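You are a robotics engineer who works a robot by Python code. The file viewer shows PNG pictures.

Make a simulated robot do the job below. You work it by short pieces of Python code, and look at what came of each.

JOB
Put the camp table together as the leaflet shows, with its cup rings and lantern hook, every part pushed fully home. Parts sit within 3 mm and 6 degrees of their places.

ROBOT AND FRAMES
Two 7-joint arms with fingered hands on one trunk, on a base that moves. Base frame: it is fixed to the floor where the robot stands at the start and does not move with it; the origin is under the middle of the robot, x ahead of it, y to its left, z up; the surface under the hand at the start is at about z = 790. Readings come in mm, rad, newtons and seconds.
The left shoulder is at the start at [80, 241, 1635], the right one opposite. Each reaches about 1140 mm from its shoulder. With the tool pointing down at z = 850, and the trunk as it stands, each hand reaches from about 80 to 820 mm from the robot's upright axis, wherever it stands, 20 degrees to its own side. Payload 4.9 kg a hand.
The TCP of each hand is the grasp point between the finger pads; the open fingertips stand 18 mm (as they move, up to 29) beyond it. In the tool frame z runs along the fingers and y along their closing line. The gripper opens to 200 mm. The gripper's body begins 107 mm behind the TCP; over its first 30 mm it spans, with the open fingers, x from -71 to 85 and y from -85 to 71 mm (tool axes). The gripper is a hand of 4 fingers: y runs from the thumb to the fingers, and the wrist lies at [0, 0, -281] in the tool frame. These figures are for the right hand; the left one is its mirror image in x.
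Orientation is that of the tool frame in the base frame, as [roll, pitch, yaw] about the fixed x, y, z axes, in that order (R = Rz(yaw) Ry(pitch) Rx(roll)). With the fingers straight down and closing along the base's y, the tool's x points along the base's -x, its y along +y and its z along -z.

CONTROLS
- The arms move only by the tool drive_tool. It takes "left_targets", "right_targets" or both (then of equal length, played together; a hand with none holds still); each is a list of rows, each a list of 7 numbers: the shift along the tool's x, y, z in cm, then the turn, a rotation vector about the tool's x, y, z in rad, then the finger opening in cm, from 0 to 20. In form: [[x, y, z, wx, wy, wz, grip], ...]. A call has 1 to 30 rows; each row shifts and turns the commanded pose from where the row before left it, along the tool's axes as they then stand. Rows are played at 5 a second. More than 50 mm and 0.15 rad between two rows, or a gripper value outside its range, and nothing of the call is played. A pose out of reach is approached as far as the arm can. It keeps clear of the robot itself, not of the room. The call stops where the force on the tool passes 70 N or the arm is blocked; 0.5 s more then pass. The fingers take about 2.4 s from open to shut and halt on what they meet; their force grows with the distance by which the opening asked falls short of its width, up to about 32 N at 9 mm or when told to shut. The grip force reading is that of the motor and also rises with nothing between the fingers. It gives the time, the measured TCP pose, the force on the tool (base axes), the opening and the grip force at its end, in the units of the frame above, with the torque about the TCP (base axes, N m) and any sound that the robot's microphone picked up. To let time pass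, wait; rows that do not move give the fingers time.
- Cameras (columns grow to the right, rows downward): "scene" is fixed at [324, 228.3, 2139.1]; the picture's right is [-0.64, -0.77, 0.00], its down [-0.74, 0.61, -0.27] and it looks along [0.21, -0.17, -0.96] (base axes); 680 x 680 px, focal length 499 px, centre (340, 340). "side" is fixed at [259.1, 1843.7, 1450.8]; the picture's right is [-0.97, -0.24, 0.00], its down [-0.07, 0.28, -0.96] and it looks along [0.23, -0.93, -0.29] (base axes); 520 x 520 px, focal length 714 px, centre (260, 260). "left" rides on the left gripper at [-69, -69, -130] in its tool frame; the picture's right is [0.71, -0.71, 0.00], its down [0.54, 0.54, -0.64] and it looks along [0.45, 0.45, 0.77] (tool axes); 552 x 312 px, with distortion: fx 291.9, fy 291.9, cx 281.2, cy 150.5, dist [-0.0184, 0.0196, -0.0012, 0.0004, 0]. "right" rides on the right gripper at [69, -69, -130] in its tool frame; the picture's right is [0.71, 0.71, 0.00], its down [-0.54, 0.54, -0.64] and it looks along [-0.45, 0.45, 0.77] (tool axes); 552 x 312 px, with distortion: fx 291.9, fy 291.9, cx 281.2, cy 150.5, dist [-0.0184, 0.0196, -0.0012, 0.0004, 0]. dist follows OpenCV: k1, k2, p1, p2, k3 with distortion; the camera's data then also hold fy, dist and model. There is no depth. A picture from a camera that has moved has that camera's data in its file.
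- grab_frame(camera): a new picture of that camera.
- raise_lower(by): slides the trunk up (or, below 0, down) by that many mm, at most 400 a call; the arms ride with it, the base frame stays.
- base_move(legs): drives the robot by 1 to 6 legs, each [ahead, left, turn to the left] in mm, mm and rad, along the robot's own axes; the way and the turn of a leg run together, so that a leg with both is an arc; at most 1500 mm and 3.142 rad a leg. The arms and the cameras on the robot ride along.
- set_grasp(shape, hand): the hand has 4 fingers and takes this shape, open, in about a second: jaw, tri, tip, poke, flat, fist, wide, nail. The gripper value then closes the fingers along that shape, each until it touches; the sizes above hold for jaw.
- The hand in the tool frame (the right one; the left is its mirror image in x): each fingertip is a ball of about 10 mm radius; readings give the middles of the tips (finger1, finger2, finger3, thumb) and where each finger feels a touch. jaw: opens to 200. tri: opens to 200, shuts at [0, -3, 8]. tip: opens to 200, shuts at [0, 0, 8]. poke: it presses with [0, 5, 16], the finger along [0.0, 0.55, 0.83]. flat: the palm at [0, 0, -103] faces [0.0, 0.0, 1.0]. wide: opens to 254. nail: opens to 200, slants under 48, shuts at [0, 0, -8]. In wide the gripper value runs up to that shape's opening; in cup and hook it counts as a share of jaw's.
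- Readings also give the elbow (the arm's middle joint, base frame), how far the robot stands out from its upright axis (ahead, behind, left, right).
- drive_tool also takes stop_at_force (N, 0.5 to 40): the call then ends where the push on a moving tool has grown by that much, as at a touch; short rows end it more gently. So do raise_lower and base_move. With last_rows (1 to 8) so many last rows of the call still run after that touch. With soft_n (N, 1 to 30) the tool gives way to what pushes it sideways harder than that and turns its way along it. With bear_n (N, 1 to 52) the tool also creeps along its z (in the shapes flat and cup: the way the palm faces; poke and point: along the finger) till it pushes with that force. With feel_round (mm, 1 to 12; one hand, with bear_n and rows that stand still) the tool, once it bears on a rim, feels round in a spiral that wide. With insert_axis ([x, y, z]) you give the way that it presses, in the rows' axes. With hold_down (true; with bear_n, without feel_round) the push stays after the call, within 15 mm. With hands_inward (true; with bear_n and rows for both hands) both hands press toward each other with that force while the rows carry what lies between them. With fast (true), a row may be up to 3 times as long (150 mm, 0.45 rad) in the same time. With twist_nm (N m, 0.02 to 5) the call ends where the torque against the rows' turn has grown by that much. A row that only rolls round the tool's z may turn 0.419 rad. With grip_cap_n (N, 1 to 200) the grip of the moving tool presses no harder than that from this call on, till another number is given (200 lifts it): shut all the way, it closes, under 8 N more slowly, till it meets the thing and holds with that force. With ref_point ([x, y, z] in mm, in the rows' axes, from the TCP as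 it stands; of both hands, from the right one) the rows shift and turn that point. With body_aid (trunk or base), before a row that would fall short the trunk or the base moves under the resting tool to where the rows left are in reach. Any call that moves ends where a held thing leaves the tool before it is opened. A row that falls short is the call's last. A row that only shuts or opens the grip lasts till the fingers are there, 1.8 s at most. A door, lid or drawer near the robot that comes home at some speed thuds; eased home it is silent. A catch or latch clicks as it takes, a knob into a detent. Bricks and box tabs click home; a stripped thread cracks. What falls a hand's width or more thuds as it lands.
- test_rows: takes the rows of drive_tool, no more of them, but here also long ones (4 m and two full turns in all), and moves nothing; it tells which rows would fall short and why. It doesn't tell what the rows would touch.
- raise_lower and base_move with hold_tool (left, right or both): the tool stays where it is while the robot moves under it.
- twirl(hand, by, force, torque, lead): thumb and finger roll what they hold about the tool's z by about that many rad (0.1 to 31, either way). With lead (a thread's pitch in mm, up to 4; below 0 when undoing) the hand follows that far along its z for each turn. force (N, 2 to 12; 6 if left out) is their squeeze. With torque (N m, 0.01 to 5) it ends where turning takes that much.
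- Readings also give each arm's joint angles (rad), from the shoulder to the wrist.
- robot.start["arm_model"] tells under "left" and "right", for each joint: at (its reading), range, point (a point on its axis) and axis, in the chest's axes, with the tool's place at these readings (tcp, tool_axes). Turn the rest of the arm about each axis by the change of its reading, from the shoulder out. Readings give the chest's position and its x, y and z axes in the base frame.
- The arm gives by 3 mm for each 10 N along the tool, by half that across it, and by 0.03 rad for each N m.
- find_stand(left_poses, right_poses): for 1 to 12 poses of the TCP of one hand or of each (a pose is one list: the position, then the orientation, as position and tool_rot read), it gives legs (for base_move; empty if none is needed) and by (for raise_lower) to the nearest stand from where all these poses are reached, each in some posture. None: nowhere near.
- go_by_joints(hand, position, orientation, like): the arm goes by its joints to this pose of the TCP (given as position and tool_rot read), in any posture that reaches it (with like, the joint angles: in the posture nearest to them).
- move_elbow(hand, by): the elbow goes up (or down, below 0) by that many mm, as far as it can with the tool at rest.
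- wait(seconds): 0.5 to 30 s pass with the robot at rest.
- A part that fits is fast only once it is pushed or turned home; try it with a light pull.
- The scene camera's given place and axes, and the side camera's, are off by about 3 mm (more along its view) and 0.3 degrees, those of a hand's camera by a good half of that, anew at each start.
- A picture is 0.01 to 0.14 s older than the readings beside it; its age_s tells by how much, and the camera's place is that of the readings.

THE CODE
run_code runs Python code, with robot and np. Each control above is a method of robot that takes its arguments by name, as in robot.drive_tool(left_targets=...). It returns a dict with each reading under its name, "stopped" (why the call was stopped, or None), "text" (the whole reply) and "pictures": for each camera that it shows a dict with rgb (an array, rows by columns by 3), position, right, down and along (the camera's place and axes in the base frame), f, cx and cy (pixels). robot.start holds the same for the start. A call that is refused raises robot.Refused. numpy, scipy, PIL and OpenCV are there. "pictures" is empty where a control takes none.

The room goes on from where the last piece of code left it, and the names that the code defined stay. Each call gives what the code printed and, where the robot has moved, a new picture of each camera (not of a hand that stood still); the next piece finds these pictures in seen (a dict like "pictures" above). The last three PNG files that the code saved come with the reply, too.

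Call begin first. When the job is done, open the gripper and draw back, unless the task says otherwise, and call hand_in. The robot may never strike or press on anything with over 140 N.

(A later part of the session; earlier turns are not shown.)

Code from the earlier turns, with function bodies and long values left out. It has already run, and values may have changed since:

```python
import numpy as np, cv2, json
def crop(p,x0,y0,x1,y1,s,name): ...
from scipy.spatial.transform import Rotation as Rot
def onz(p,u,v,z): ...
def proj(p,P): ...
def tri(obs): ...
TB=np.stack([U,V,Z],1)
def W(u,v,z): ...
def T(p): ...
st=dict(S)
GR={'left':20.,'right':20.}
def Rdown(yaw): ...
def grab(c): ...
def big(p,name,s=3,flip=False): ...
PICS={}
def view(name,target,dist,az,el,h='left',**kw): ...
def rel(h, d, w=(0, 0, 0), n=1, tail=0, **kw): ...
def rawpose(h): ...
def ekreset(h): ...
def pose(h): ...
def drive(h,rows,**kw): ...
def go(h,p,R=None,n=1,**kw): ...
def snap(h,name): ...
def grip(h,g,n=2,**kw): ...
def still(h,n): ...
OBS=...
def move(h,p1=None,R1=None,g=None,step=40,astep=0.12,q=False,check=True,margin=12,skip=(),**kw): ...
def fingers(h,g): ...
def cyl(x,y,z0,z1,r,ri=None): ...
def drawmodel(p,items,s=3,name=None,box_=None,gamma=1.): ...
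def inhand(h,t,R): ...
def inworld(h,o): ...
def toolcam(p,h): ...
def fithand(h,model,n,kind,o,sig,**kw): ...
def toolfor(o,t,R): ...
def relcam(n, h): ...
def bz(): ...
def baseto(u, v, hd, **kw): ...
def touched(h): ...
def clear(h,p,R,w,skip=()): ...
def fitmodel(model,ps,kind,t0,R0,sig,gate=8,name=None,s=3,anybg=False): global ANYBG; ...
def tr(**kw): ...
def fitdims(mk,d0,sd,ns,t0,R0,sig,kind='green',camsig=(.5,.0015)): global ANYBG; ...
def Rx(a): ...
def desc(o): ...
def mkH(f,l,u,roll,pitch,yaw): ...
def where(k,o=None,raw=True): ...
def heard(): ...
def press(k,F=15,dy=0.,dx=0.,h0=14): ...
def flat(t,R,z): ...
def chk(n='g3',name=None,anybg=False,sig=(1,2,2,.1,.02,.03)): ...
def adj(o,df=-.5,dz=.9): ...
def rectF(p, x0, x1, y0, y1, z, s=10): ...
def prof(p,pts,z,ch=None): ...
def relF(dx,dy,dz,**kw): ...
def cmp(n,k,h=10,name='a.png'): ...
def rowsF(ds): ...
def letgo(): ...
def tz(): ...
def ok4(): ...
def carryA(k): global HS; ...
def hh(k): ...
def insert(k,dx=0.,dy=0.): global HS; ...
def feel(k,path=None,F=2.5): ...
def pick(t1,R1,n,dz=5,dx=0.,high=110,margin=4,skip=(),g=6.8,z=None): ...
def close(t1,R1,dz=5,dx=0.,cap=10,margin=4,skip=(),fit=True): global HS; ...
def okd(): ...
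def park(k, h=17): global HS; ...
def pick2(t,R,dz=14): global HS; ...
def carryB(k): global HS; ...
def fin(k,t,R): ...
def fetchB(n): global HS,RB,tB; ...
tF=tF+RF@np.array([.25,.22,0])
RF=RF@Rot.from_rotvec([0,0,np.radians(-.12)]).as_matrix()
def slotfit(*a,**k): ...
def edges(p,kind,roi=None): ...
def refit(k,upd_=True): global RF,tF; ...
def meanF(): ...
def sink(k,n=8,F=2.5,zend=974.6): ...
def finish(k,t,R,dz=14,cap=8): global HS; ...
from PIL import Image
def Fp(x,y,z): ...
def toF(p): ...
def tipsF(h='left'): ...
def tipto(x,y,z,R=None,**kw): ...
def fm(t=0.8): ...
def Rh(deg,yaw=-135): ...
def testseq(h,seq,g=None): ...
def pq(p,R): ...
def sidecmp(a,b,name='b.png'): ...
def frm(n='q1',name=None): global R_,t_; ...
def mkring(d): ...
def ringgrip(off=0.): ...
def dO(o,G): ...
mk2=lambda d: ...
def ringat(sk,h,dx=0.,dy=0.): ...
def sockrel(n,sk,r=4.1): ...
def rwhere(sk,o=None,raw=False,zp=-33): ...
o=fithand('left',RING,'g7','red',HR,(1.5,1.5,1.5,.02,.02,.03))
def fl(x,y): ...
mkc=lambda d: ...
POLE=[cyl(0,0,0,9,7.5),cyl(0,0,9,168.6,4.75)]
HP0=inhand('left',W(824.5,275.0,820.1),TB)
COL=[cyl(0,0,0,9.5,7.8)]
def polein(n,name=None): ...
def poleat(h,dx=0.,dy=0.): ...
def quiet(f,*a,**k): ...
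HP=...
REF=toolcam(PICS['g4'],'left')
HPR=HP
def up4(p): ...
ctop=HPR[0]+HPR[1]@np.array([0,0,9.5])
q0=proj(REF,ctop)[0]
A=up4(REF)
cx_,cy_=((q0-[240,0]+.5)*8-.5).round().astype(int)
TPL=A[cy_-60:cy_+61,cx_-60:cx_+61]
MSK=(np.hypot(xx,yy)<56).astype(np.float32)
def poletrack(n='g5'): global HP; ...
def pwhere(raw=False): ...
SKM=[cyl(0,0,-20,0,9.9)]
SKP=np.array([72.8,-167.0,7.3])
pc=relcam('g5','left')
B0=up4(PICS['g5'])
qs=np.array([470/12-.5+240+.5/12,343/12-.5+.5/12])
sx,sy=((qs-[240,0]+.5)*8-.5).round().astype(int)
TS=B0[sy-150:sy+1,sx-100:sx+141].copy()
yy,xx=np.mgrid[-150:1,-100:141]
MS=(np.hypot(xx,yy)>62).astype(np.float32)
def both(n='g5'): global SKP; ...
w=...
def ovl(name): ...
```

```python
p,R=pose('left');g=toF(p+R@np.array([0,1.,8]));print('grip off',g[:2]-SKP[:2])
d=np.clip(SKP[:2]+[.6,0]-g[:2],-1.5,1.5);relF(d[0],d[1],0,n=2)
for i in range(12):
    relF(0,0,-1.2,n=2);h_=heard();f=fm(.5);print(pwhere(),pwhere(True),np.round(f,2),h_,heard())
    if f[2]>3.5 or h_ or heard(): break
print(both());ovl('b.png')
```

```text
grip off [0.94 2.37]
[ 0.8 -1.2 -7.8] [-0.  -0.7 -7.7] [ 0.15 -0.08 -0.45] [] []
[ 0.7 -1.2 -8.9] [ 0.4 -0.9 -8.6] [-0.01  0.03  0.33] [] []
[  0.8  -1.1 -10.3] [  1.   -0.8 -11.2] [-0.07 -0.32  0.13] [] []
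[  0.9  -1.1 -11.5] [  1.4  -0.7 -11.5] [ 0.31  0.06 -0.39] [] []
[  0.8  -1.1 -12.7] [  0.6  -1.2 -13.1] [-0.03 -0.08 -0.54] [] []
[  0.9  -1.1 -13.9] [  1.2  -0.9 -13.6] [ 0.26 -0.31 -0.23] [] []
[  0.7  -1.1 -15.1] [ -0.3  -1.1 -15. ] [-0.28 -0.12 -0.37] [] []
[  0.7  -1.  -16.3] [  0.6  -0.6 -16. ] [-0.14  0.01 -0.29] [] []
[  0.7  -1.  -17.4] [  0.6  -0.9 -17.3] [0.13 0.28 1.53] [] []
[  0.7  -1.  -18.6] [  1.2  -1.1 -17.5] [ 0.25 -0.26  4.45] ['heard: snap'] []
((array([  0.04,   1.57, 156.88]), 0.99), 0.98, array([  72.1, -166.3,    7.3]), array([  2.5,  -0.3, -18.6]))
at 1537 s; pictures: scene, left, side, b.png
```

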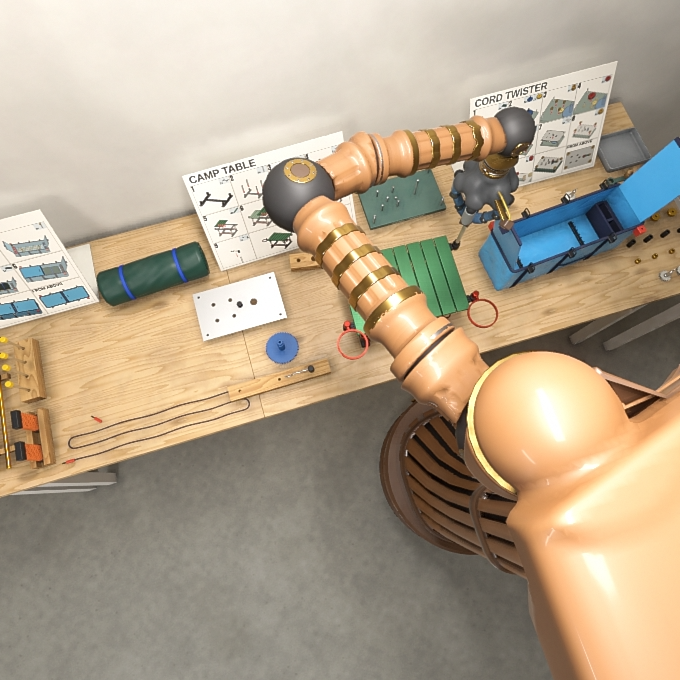

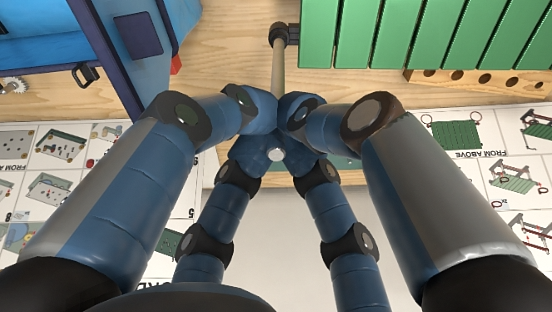

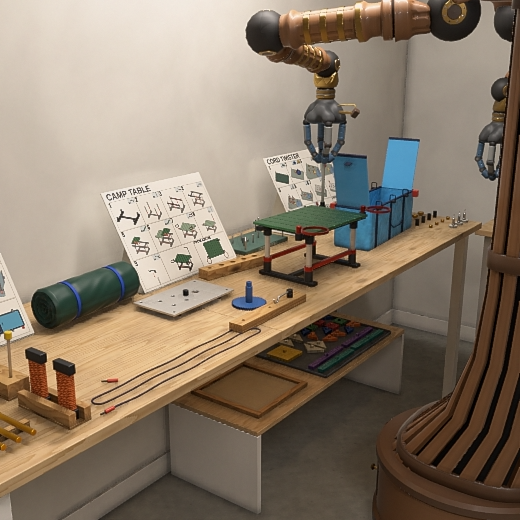

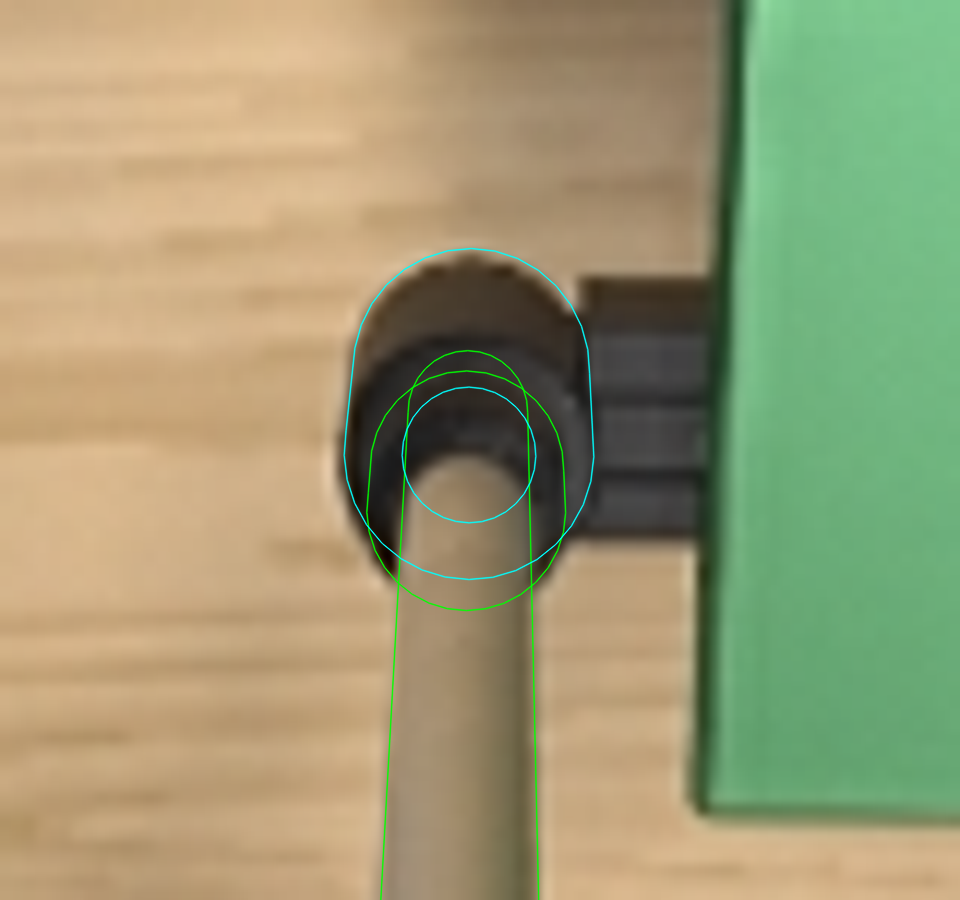

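```python
relF(0,0,.9,n=2);print(heard())
GR['left']=3.0;drive('left',still('left',4));print(heard(),touched('left'),st['left_gripper_width']);ekreset('left')
r=rel('left',(0,0,45),n=6,stop_at_force=2.5);print(r['stopped'],heard(),touched('left'))
snap('left','t0');print(T(pose('left')[0]))
rel('left',(0,0,25),n=2)
PT=T(Fp(73.3,-166.3,7.3+168.6));print(PT)
OBS['pole']=((PT[0]-8,PT[0]+8),(PT[1]-8,PT[1]+8),PT[2]+2)
fingers('left',7)
view('t1',PT,235,-90,40);view('t2',PT,235,-10,40)
ims=[]
for n in('t0','t1','t2'):
    q=proj(PICS[n],W(*PT))[0].astype(int);ims.append(drawmodel(n,[(POLE,Fp(73.3,-166.3,7.3),RF)],14,None,(q[0]-20,q[1]-25,q[0]+20,q[1]+15)))
Image.fromarray(np.hstack(ims)).save('a.png')
```

```text
[]
[] [] 30.1
None [] []
[ 686.46 -124.02 1153.99]
[ 686.24 -125.03 1123.7 ]
at 1550 s; pictures: scene, left, side, a.png
```

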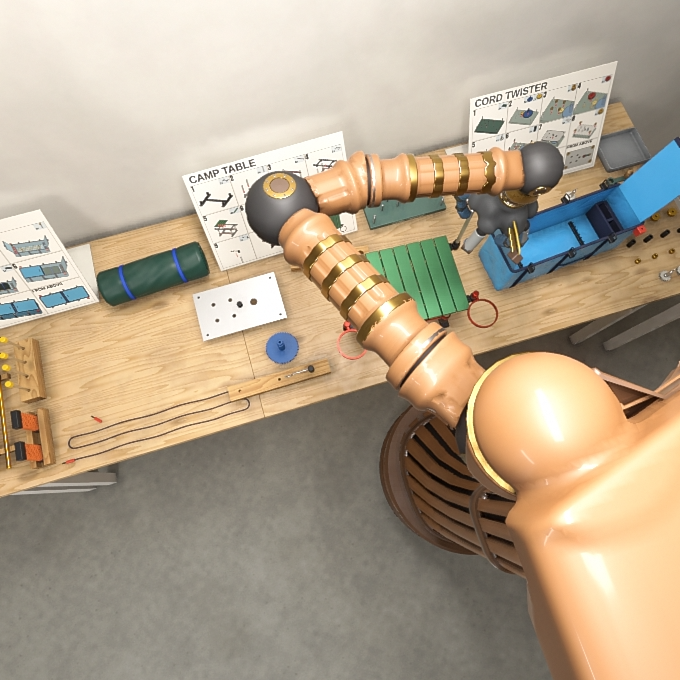

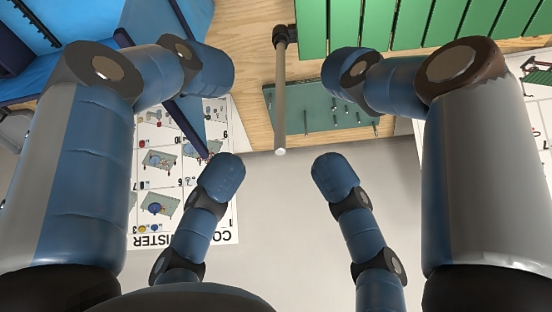

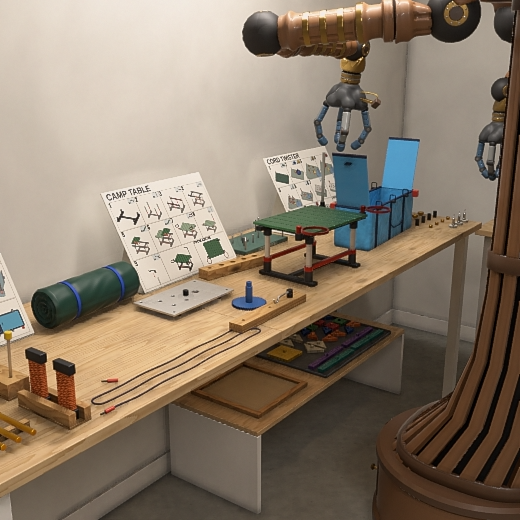

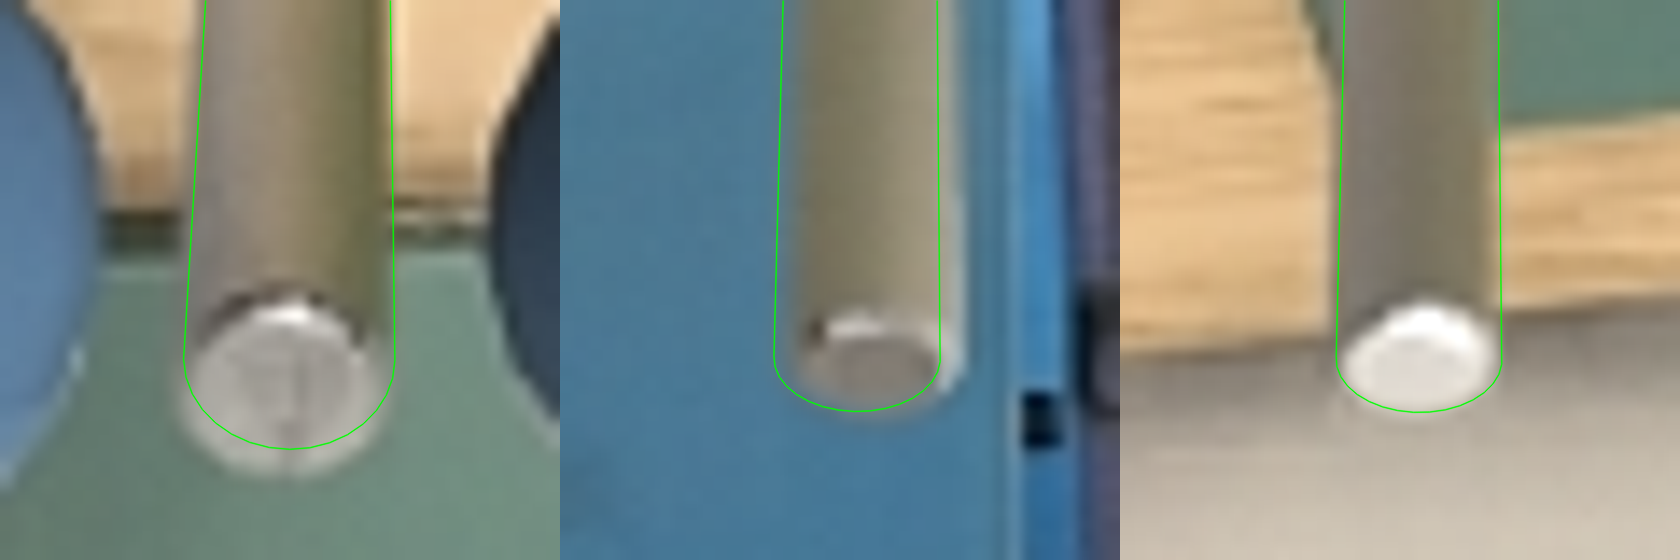

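```python
obs=[]
for n,(x,y) in zip(('t0','t1','t2'),((287,388),(315,362),(300,362))):
    q=proj(PICS[n],W(*PT))[0].astype(int);obs.append((PICS[n],q[0]-20+(x+.5)/14-.5,q[1]-25+(y+.5)/14-.5))
X,e=tri(obs);print(T(X),toF(X),e);PTOP=X
move('left',W(560,-60,1200),q=True)
baseto(60,200,0)
move('left',W(500,380,1150),Rdown(np.radians(-180)),q=True)
fingers('left',9)
OBS['holder']=((484,528),(275,572),812);OBS['hook']=((496,516),(320,405),833)
move('left',W(500,420,1000),Rdown(np.radians(-225)),q=True)
ns=[]
for i,(tg,d,az,el) in enumerate((((506,345,825),240,-90,45),((506,360,825),240,-90,75),((506,385,825),250,-20,42))):
    try:
        view('h%d'%i,tg,d,az,el);print(T(pose('left')[0]),clear('left',*pose('left'),90));ns.append('h%d'%i);big(PICS['h%d'%i],'h%d.png'%i,3,flip=False)
    except Exception as e: print(e)
```

```text
[ 687.35 -125.21 1123.55] [  74.41 -166.42  175.75] [0.40635494998927363, 0.20486492618095298, 0.47927850308977393]
base uv [ 63.27 200.74] 0.17188733853924712 None
[506.02 405.78 873.69] (30.8, 'shaft')
[505.83 389.   898.02] (28.7, 'ringL')
[438.68 409.37 877.2 ] (39.3, 'hook')
at 1564 s; pictures: scene, right, left, side, h0.png, h1.png, h2.png
```

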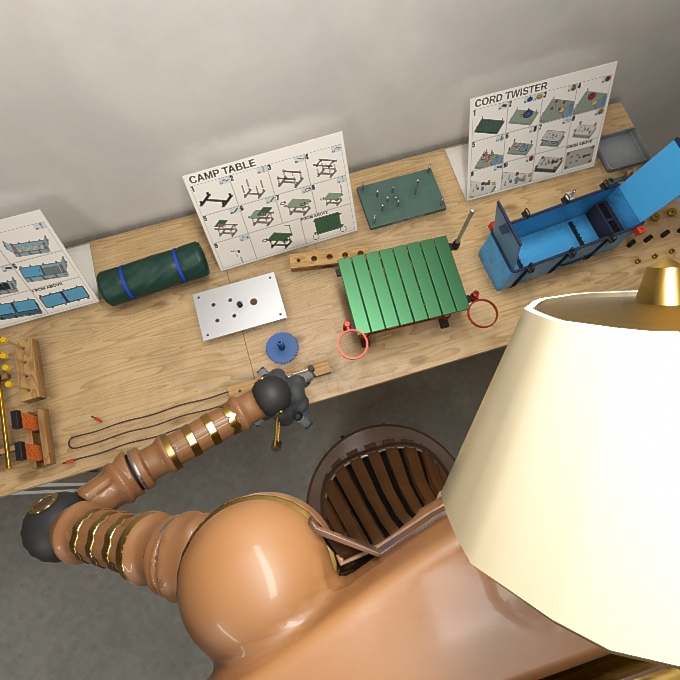

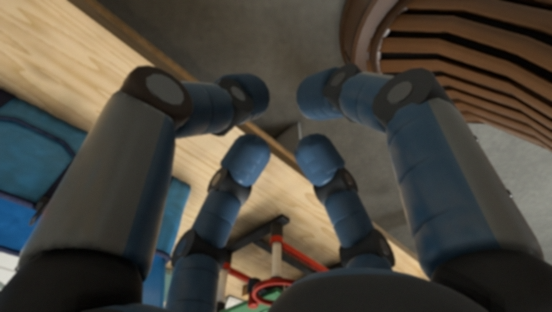

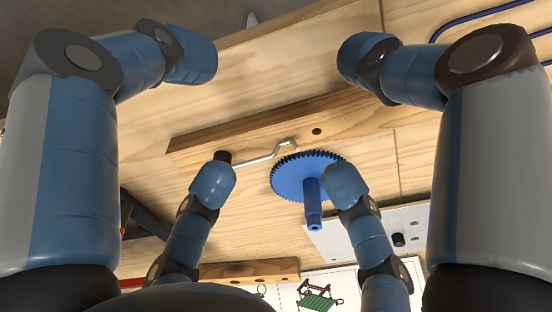

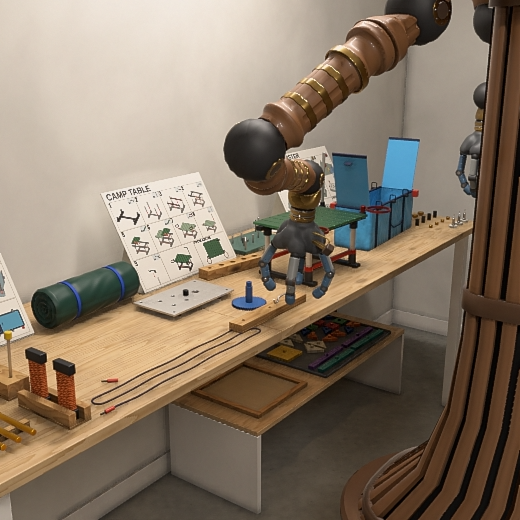

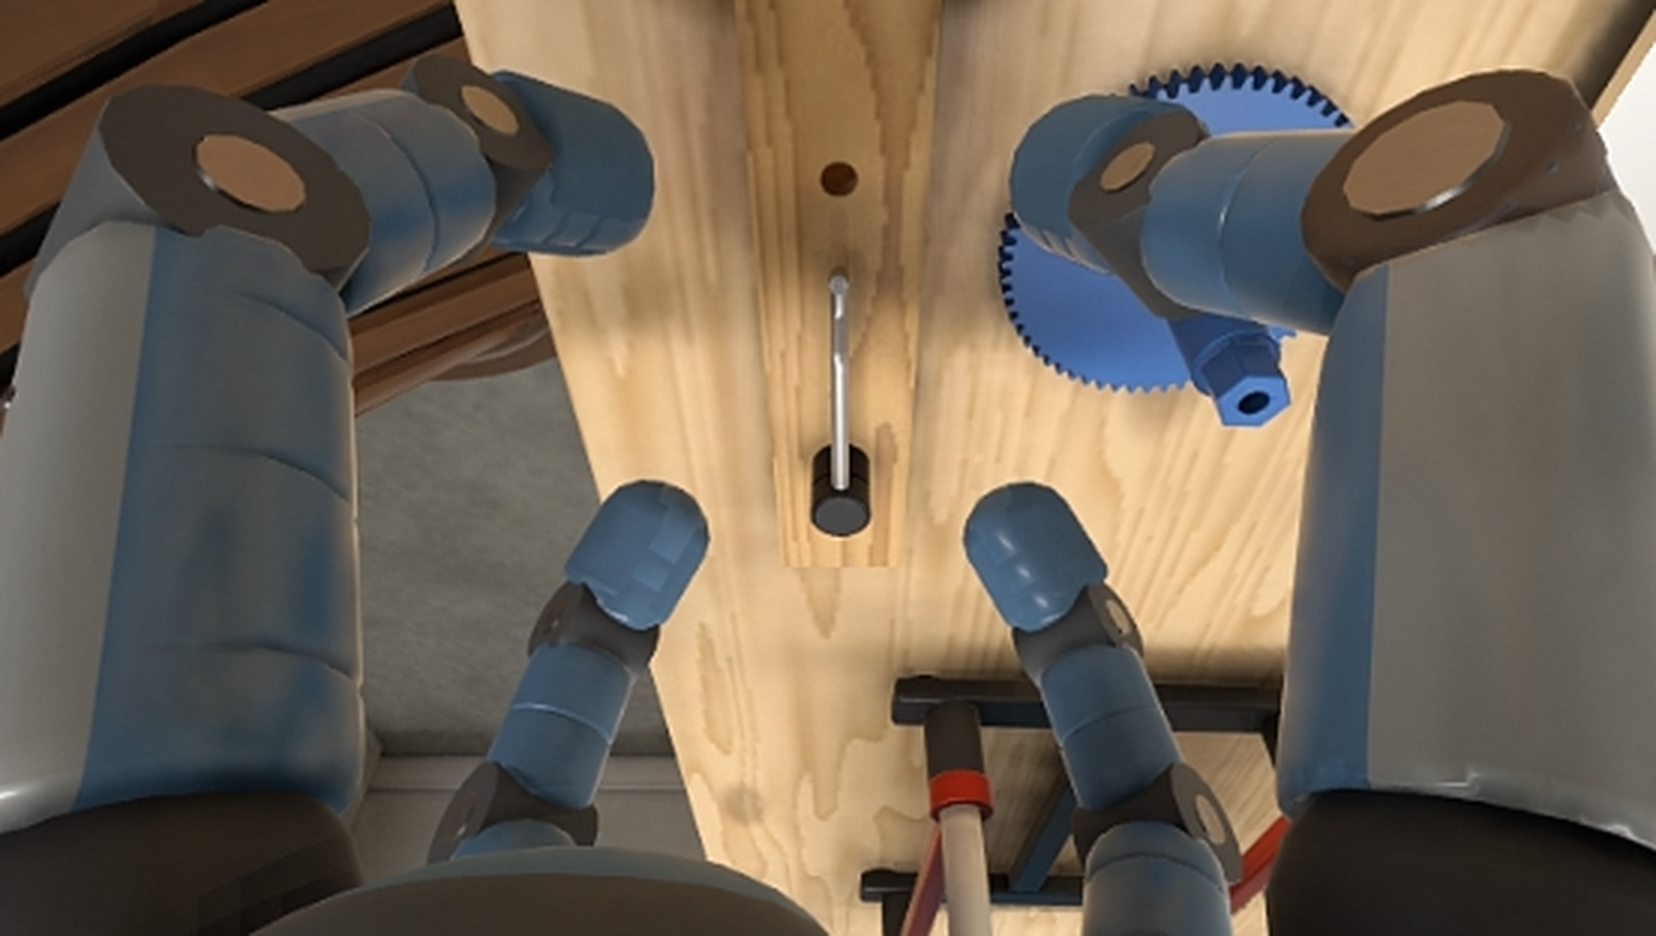

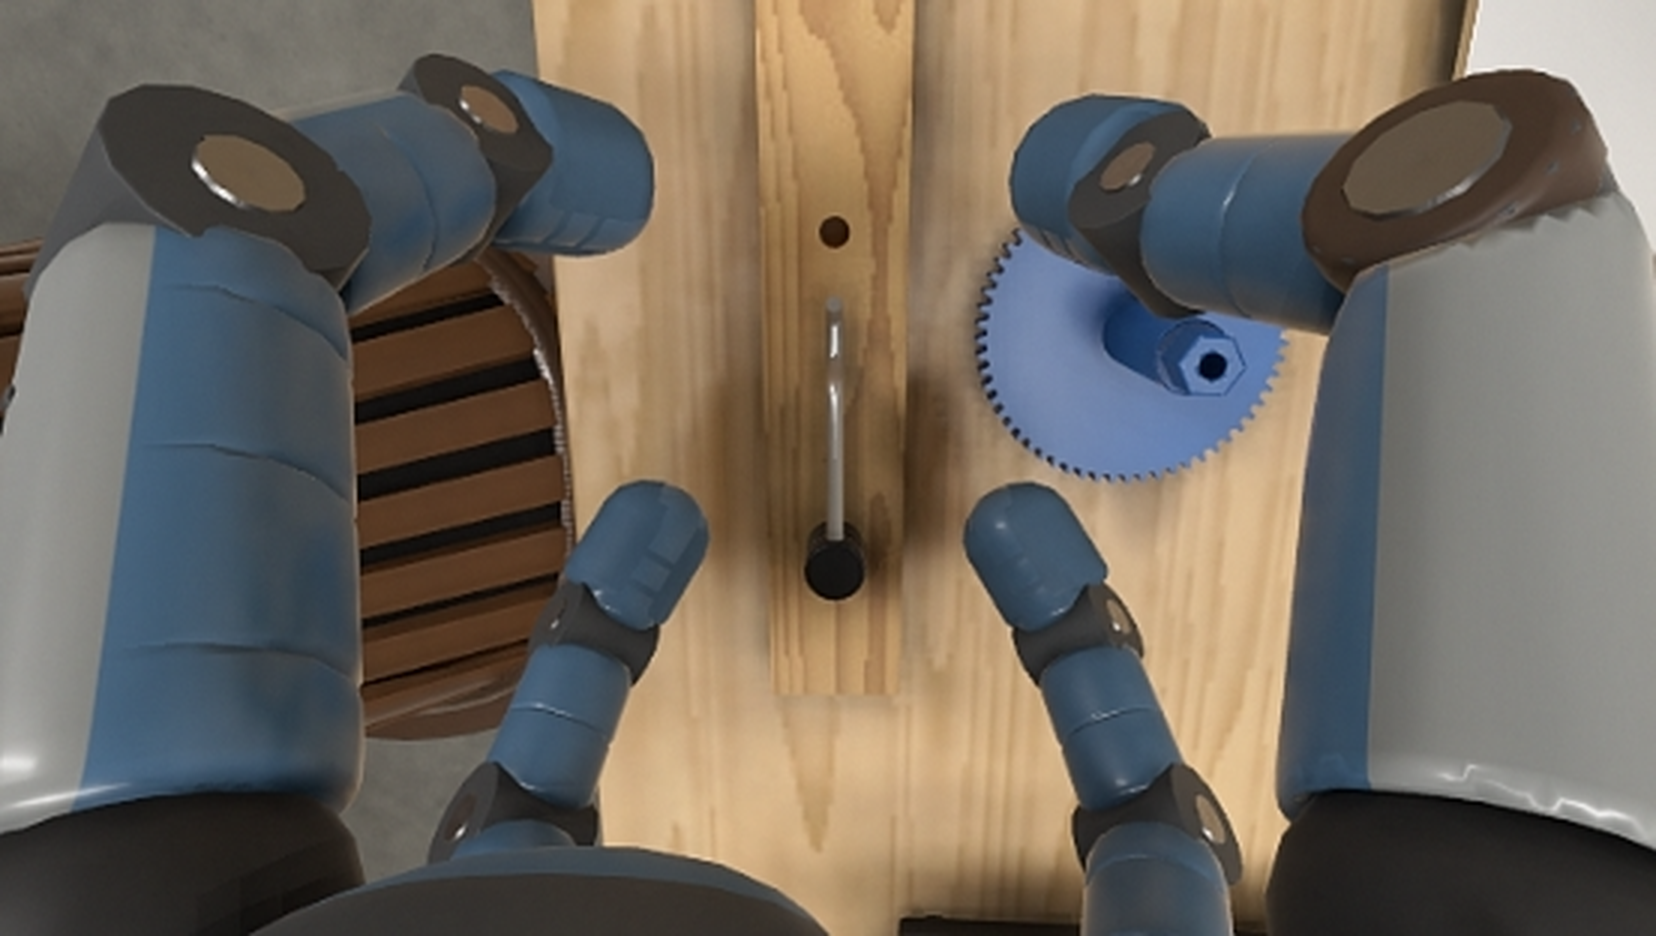

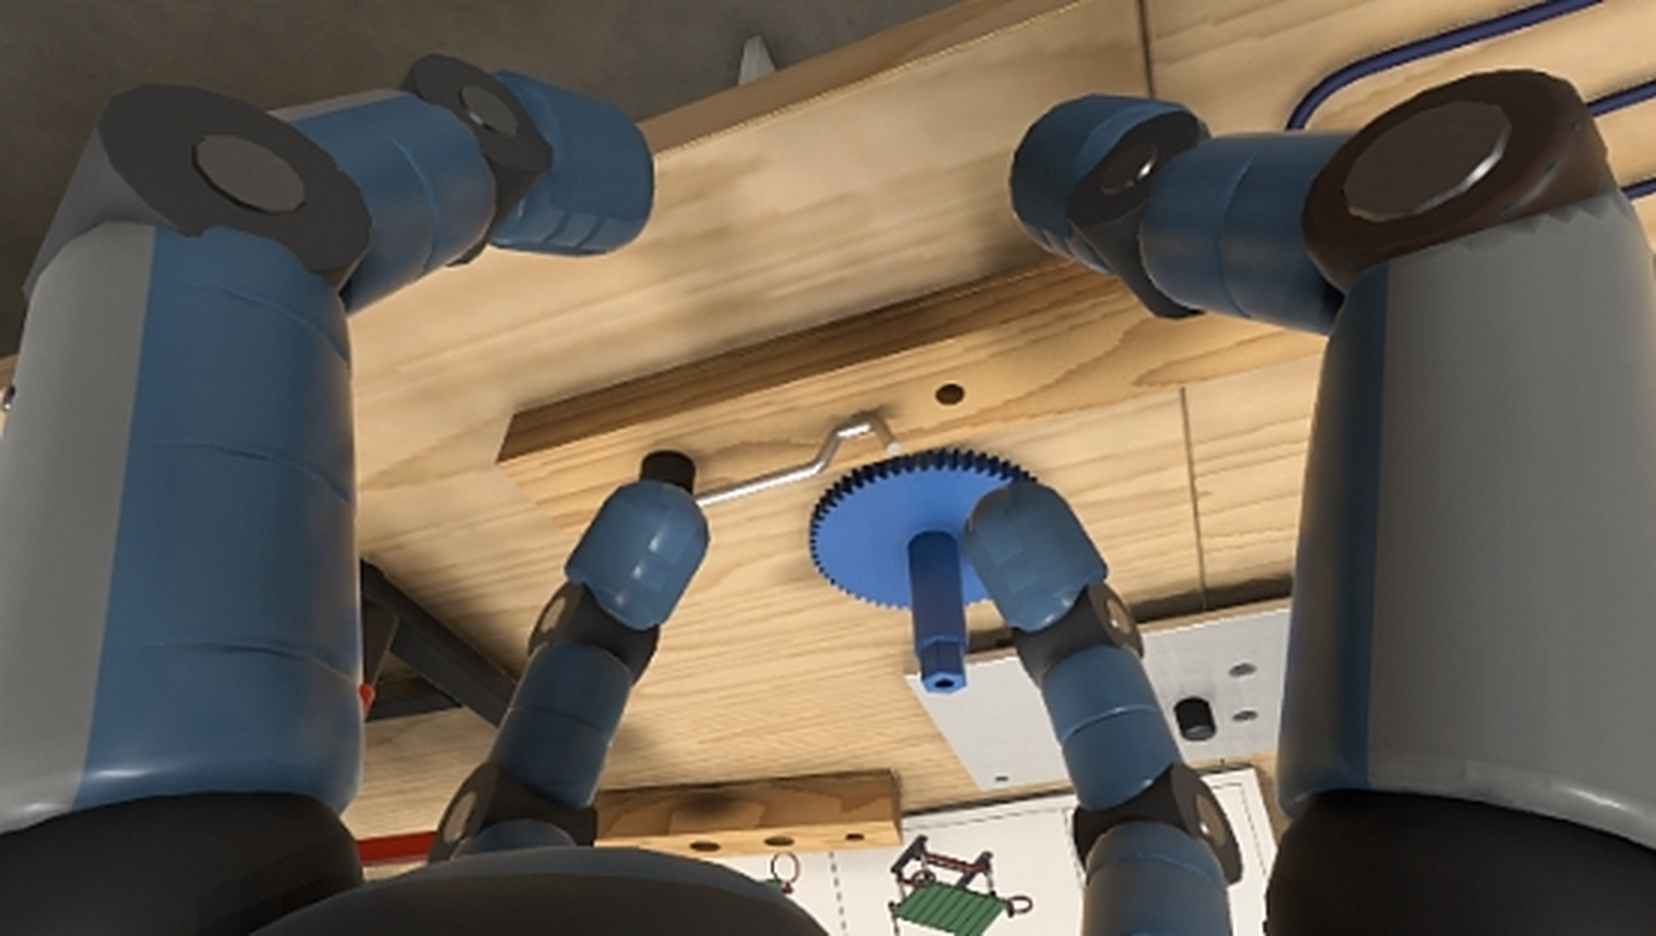

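```python
mkc=lambda d:[cyl(0,0,-d[1],0,d[0])]
tH,RH,dH=fitdims(mkc,(8.3,22),(1,2),['h0','h1','k0','k1'],W(505.8,330,831.7),TB,(2,2,1,.02,.02,.001),kind='dark');print(T(tH),np.degrees(Rot.from_matrix(TB.T@RH).as_rotvec()))
print('tip',tr(h0=(839,285),h1=(834,303),h2=(893,447)))
print('bend',tr(h0=(840,358),h1=(835,392),h2=(816,468)))
print('hole',tr(h0=(839,178),h1=(834,232),h2=(950,394)))
ims=[]
for n in('h0','h1','k1'):
    q=proj(PICS[n],tH)[0].astype(int);ims.append(drawmodel(n,[(mkc(dH),tH,RH)],12,None,(q[0]-22,q[1]-35,q[0]+22,q[1]+15),gamma=.6))
Image.fromarray(np.hstack(ims)).save('a.png')
```

```text
n 270 rms 0.12986200251394533 dims [ 8.28 21.24] [0.08 0.35]
[505.57 329.71 833.33] [-1.18 -0.03 -0.  ]
tip (array([505.45, 401.  , 826.68]), array([0.3, 0.2, 0.1]))
bend (array([505.82, 378.02, 826.08]), array([1. , 0.5, 0.7]))
hole (array([505.49, 418.7 , 811.56]), array([0.3, 0.3, 0.1]))
at 1564 s; pictures: a.png
```

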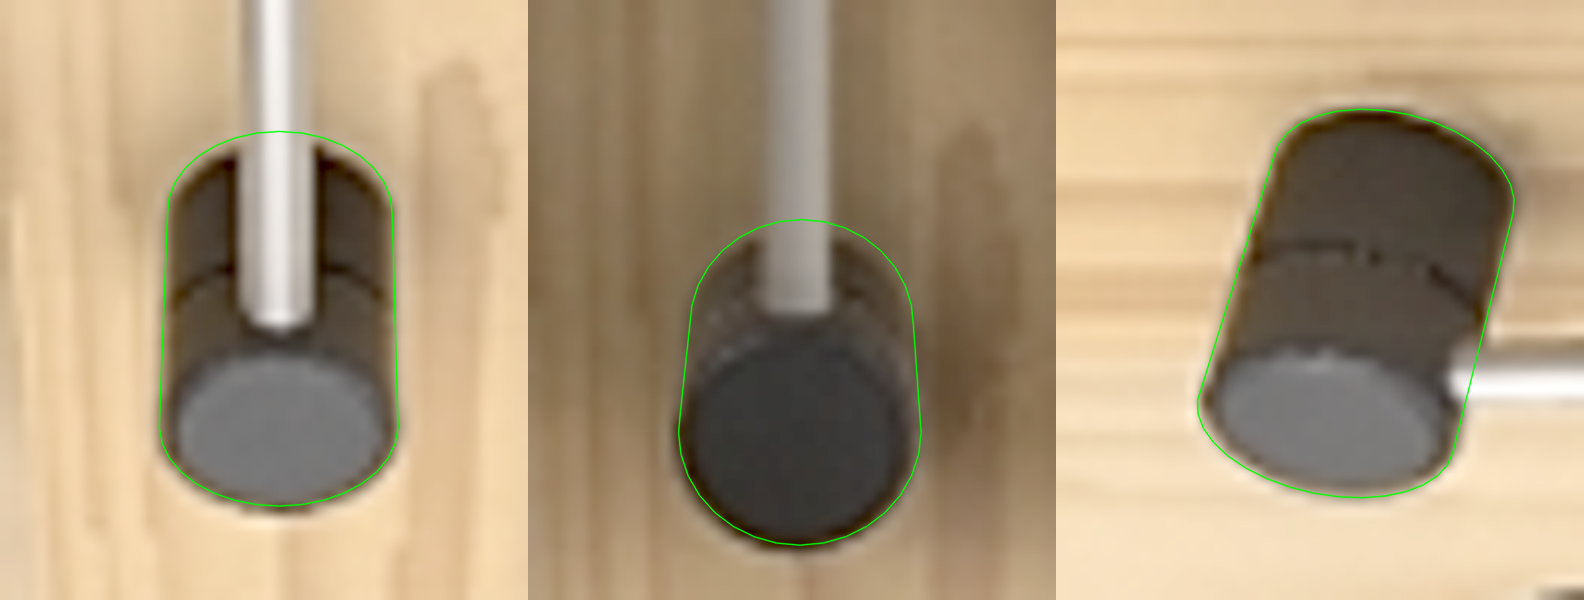

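```python
CAPM=[cyl(0,0,-21.2,0,8.28)]
def wire(pts,r=2.5):
    out=[]
    for a,b in zip(pts[:-1],pts[1:]):
        s=np.array([[np.cos(t)*np.cos(u_),np.sin(t)*np.cos(u_),np.sin(u_)] for t in np.arange(0,6.28,.785) for u_ in(-1.57,-.785,0,.785,1.57)])*r
        out.append((np.vstack([np.array(a)+s,np.array(b)+s]),[]))
    return out
HOOK=CAPM+wire([(0,8,-5.2),(0,48.5,-5.2),(0,56,-16),(0,65,-16),(0,71.3,-5.2)])
Rst=TB.T@Rdown(np.radians(-225));pp_=np.array([0,0,1.2]);GH=(-Rst.T@pp_,Rst.T)
p,R=toolfor(GH,tH,RH);print(T(p),clear('left',p,R,36,skip=('hook','holder')))
fingers('left',3.6)
move('left',W(480,400,930),q=True)
move('left',p+[0,0,75],R,q=True)
go('left',p+[0,0,32],R,skip=('hook',))
snap('left','g0');o=fithand('left',CAPM,'g0','dark',inhand('left',tH,RH),(1.5,1.5,.3,.002,.002,.001));print(T(inworld('left',o)[0]))
drawmodel(toolcam(PICS['g0'],'left'),[(HOOK,*o)],8,'a.png',(220,0,340,150))
```

```text
[505.57 329.74 834.53] (10.0, 'ringL')
Traceback (most recent call last):
  File "code222", line 13, in <module>
    move('left',p+[0,0,75],R,q=True)
    ~~~~^^^^^^^^^^^^^^^^^^^^^^^^^^^^
  File "code37", line 32, in move
    if c_[0]<margin: raise RuntimeError('clearance %s'%(c_,))
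                     ^^^^^^^^^^^^^^^^^^^^^^^^^^^^^^^^^^^^^^^^
RuntimeError: clearance (10.0, 'ringL')
at 1567 s; pictures: scene, left, side
```

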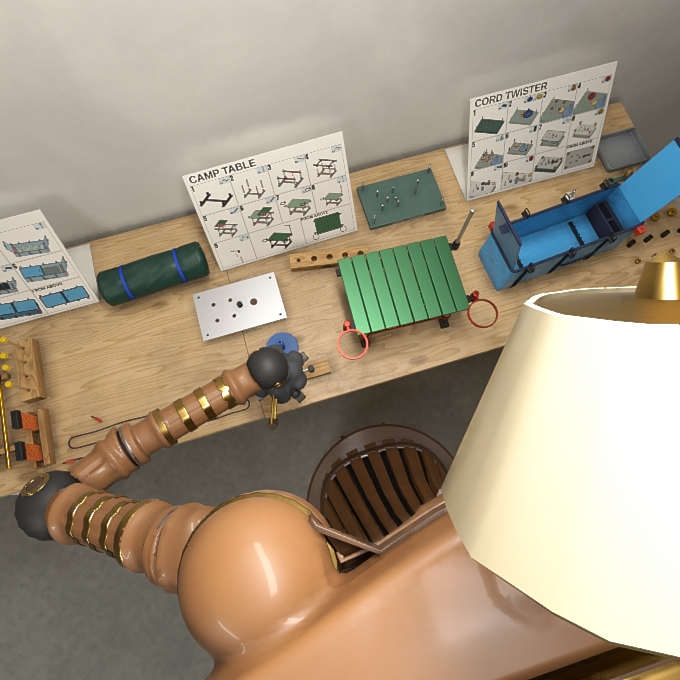

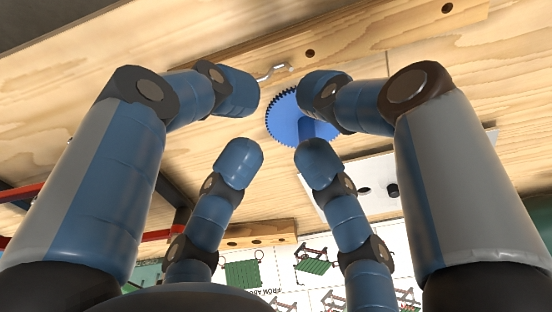

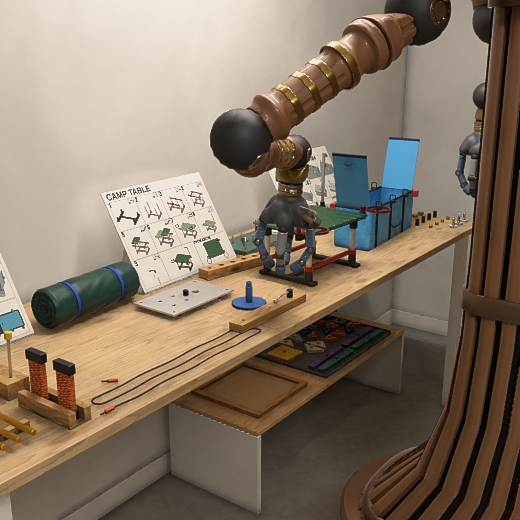

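```python
move('left',p+W(0,45,75),R,q=True)
r=go('left',p+[0,0,32],R,skip=('hook',),margin=6,stop_at_force=2.5);assert not r['stopped']
snap('left','g0');o=fithand('left',CAPM,'g0','dark',inhand('left',tH,RH),(1.5,1.5,.3,.002,.002,.001));print(T(inworld('left',o)[0]))
drawmodel(toolcam(PICS['g0'],'left'),[(HOOK,*o)],8,'a.png',(220,0,340,150));crop(grab('side'),250,190,350,320,7,'b.png')
```

```text
left t 1572.9 uvz [505.61 330.07 867.  ] est [505.61 329.83 866.71] zax [0.001, -0.021, -1.0] yaw 135.0 F [-0.49 -0.64 -1.  ] M [0.   0.   0.01] w 36.3 gf 0.0  
fit n 71 rms 0.42 d [ 0.45  0.23 -0.06] deg [-0. -0. -0.] sd [0.14 0.27 0.32 0.11 0.11 0.06]
[506.02 329.94 833.26]
at 1573 s; pictures: scene, left, side, a.png, b.png
```

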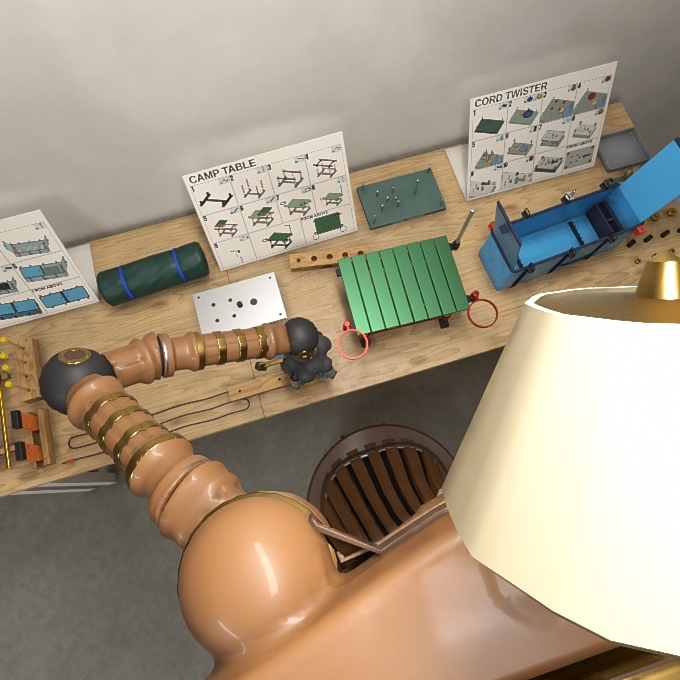

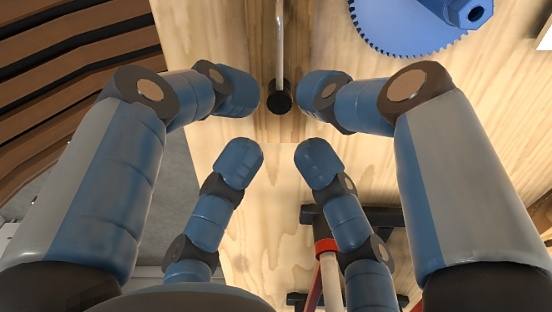

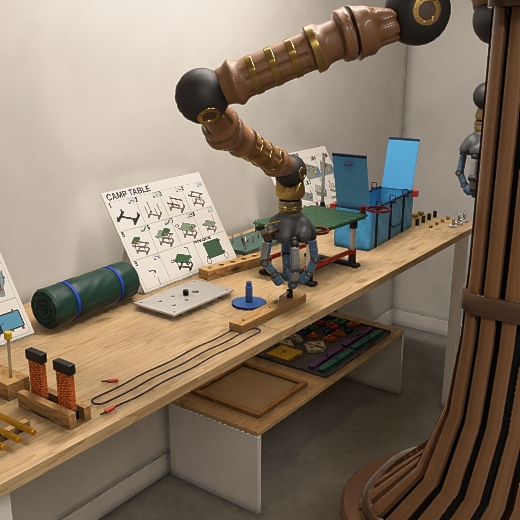

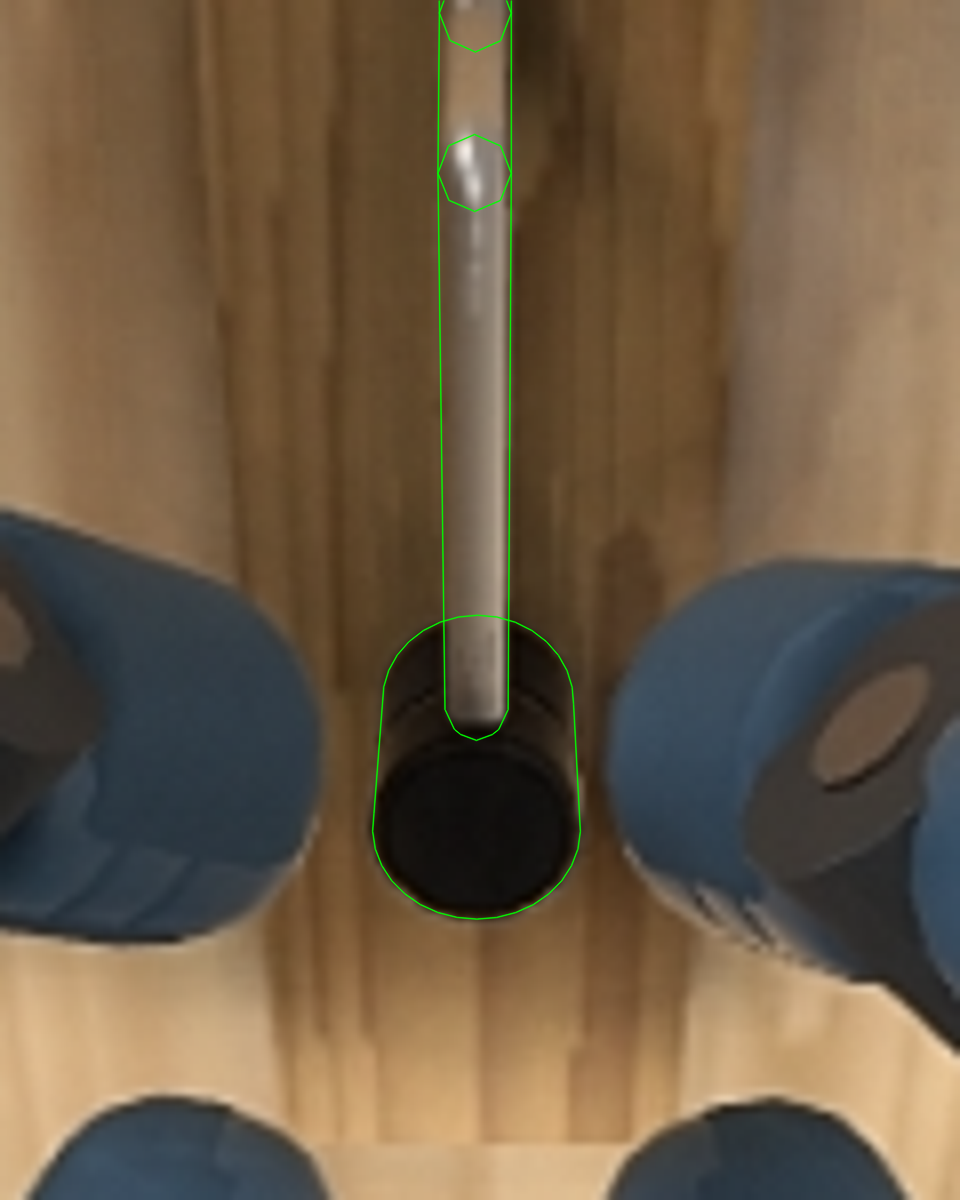

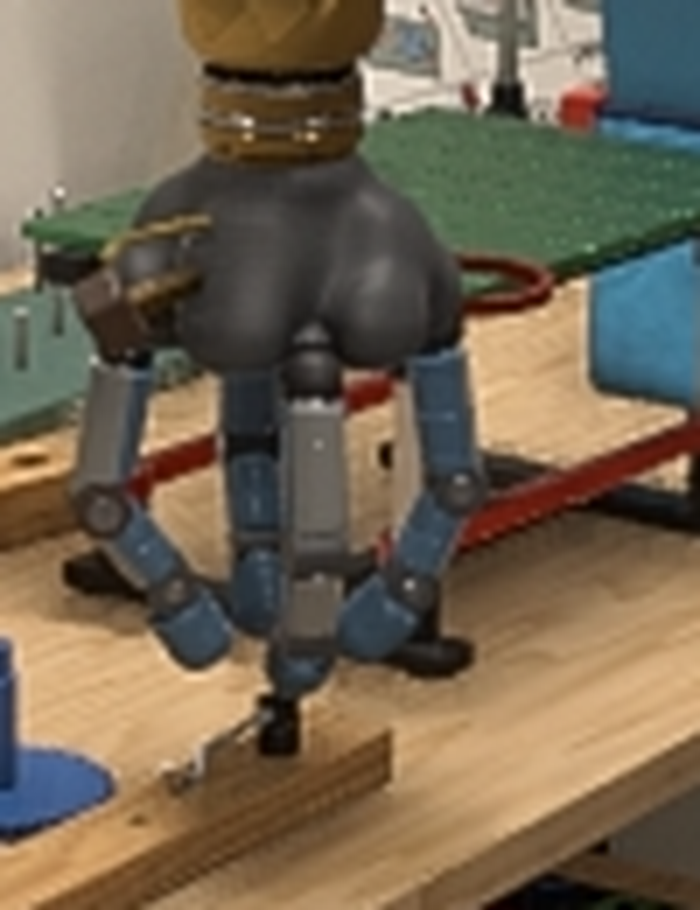

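```python
tw,Rw=inworld('left',o);p,R=toolfor(GH,tw,Rw)
r=go('left',p+W(.5,0,0),R,skip=('hook','holder'),margin=6,step=3,stop_at_force=2,n=0);assert not r['stopped']
snap('left','g1');o=fithand('left',CAPM,'g1','dark',GH,(1.5,1.5,.3,.002,.002,.001));print(dO(o,GH),touched('left'))
drawmodel(toolcam(PICS['g1'],'left'),[(HOOK,*o)],6,'a.png',(220,0,340,170))
fingers('left',2.5)
grip('left',0,3,grip_cap_n=10)
print(fm(),touched('left'))
snap('left','g2');drawmodel(toolcam(PICS['g2'],'left'),[(HOOK,*o)],6,'b.png',(220,0,340,170),gamma=.7);HH=o
```

```text
left t 1575.5 uvz [508.27 328.37 834.8 ] est [506.98 329.53 834.58] zax [0.001, -0.022, -1.0] yaw 135.0 F [-0.47  0.35  0.2 ] M [-0.01 -0.01  0.01] w 36.3 gf 0.1  
fit n 46 rms 0.51 d [-0.78  0.78 -0.05] deg [-0.   -0.01 -0.  ] sd [0.19 0.33 0.31 0.11 0.12 0.06]
(array([-0.78,  0.78, -0.05]), array([-0.  , -0.01, -0.  ])) []
left t 1577.9 uvz [508.38 328.63 834.9 ] est [506.98 329.53 834.58] zax [0.001, -0.022, -1.0] yaw 135.0 F [-1.42  0.81  0.4 ] M [ 0.02  0.02 -0.01] w 12.6 gf 8.1  
     > left_mean force: [-0.08, 0.41, 0.48]
     > left_touch: [[-8.5, 0.2, 7.4], [-0.8, 9.2, 7.7], [7.8, 0.0, 7.8], [-0.9, -7.8, 7.8]]
     tips [[-16.6, 0.2, 8.2], [-0.1, 16.4, 8.7], [14.9, -0.4, 7.9], [0.5, -16.3, 7.4]]
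[-0.45  0.08 -0.1 ] ['left_touch: [[-9.1, -0.3, 8.1], [-1.0, 8.8, 8.2], [7.3, -0.2, 7.8], [-1.0, -7.3, 7.9]]']
at 1579 s; pictures: scene, left, side, a.png, b.png
```

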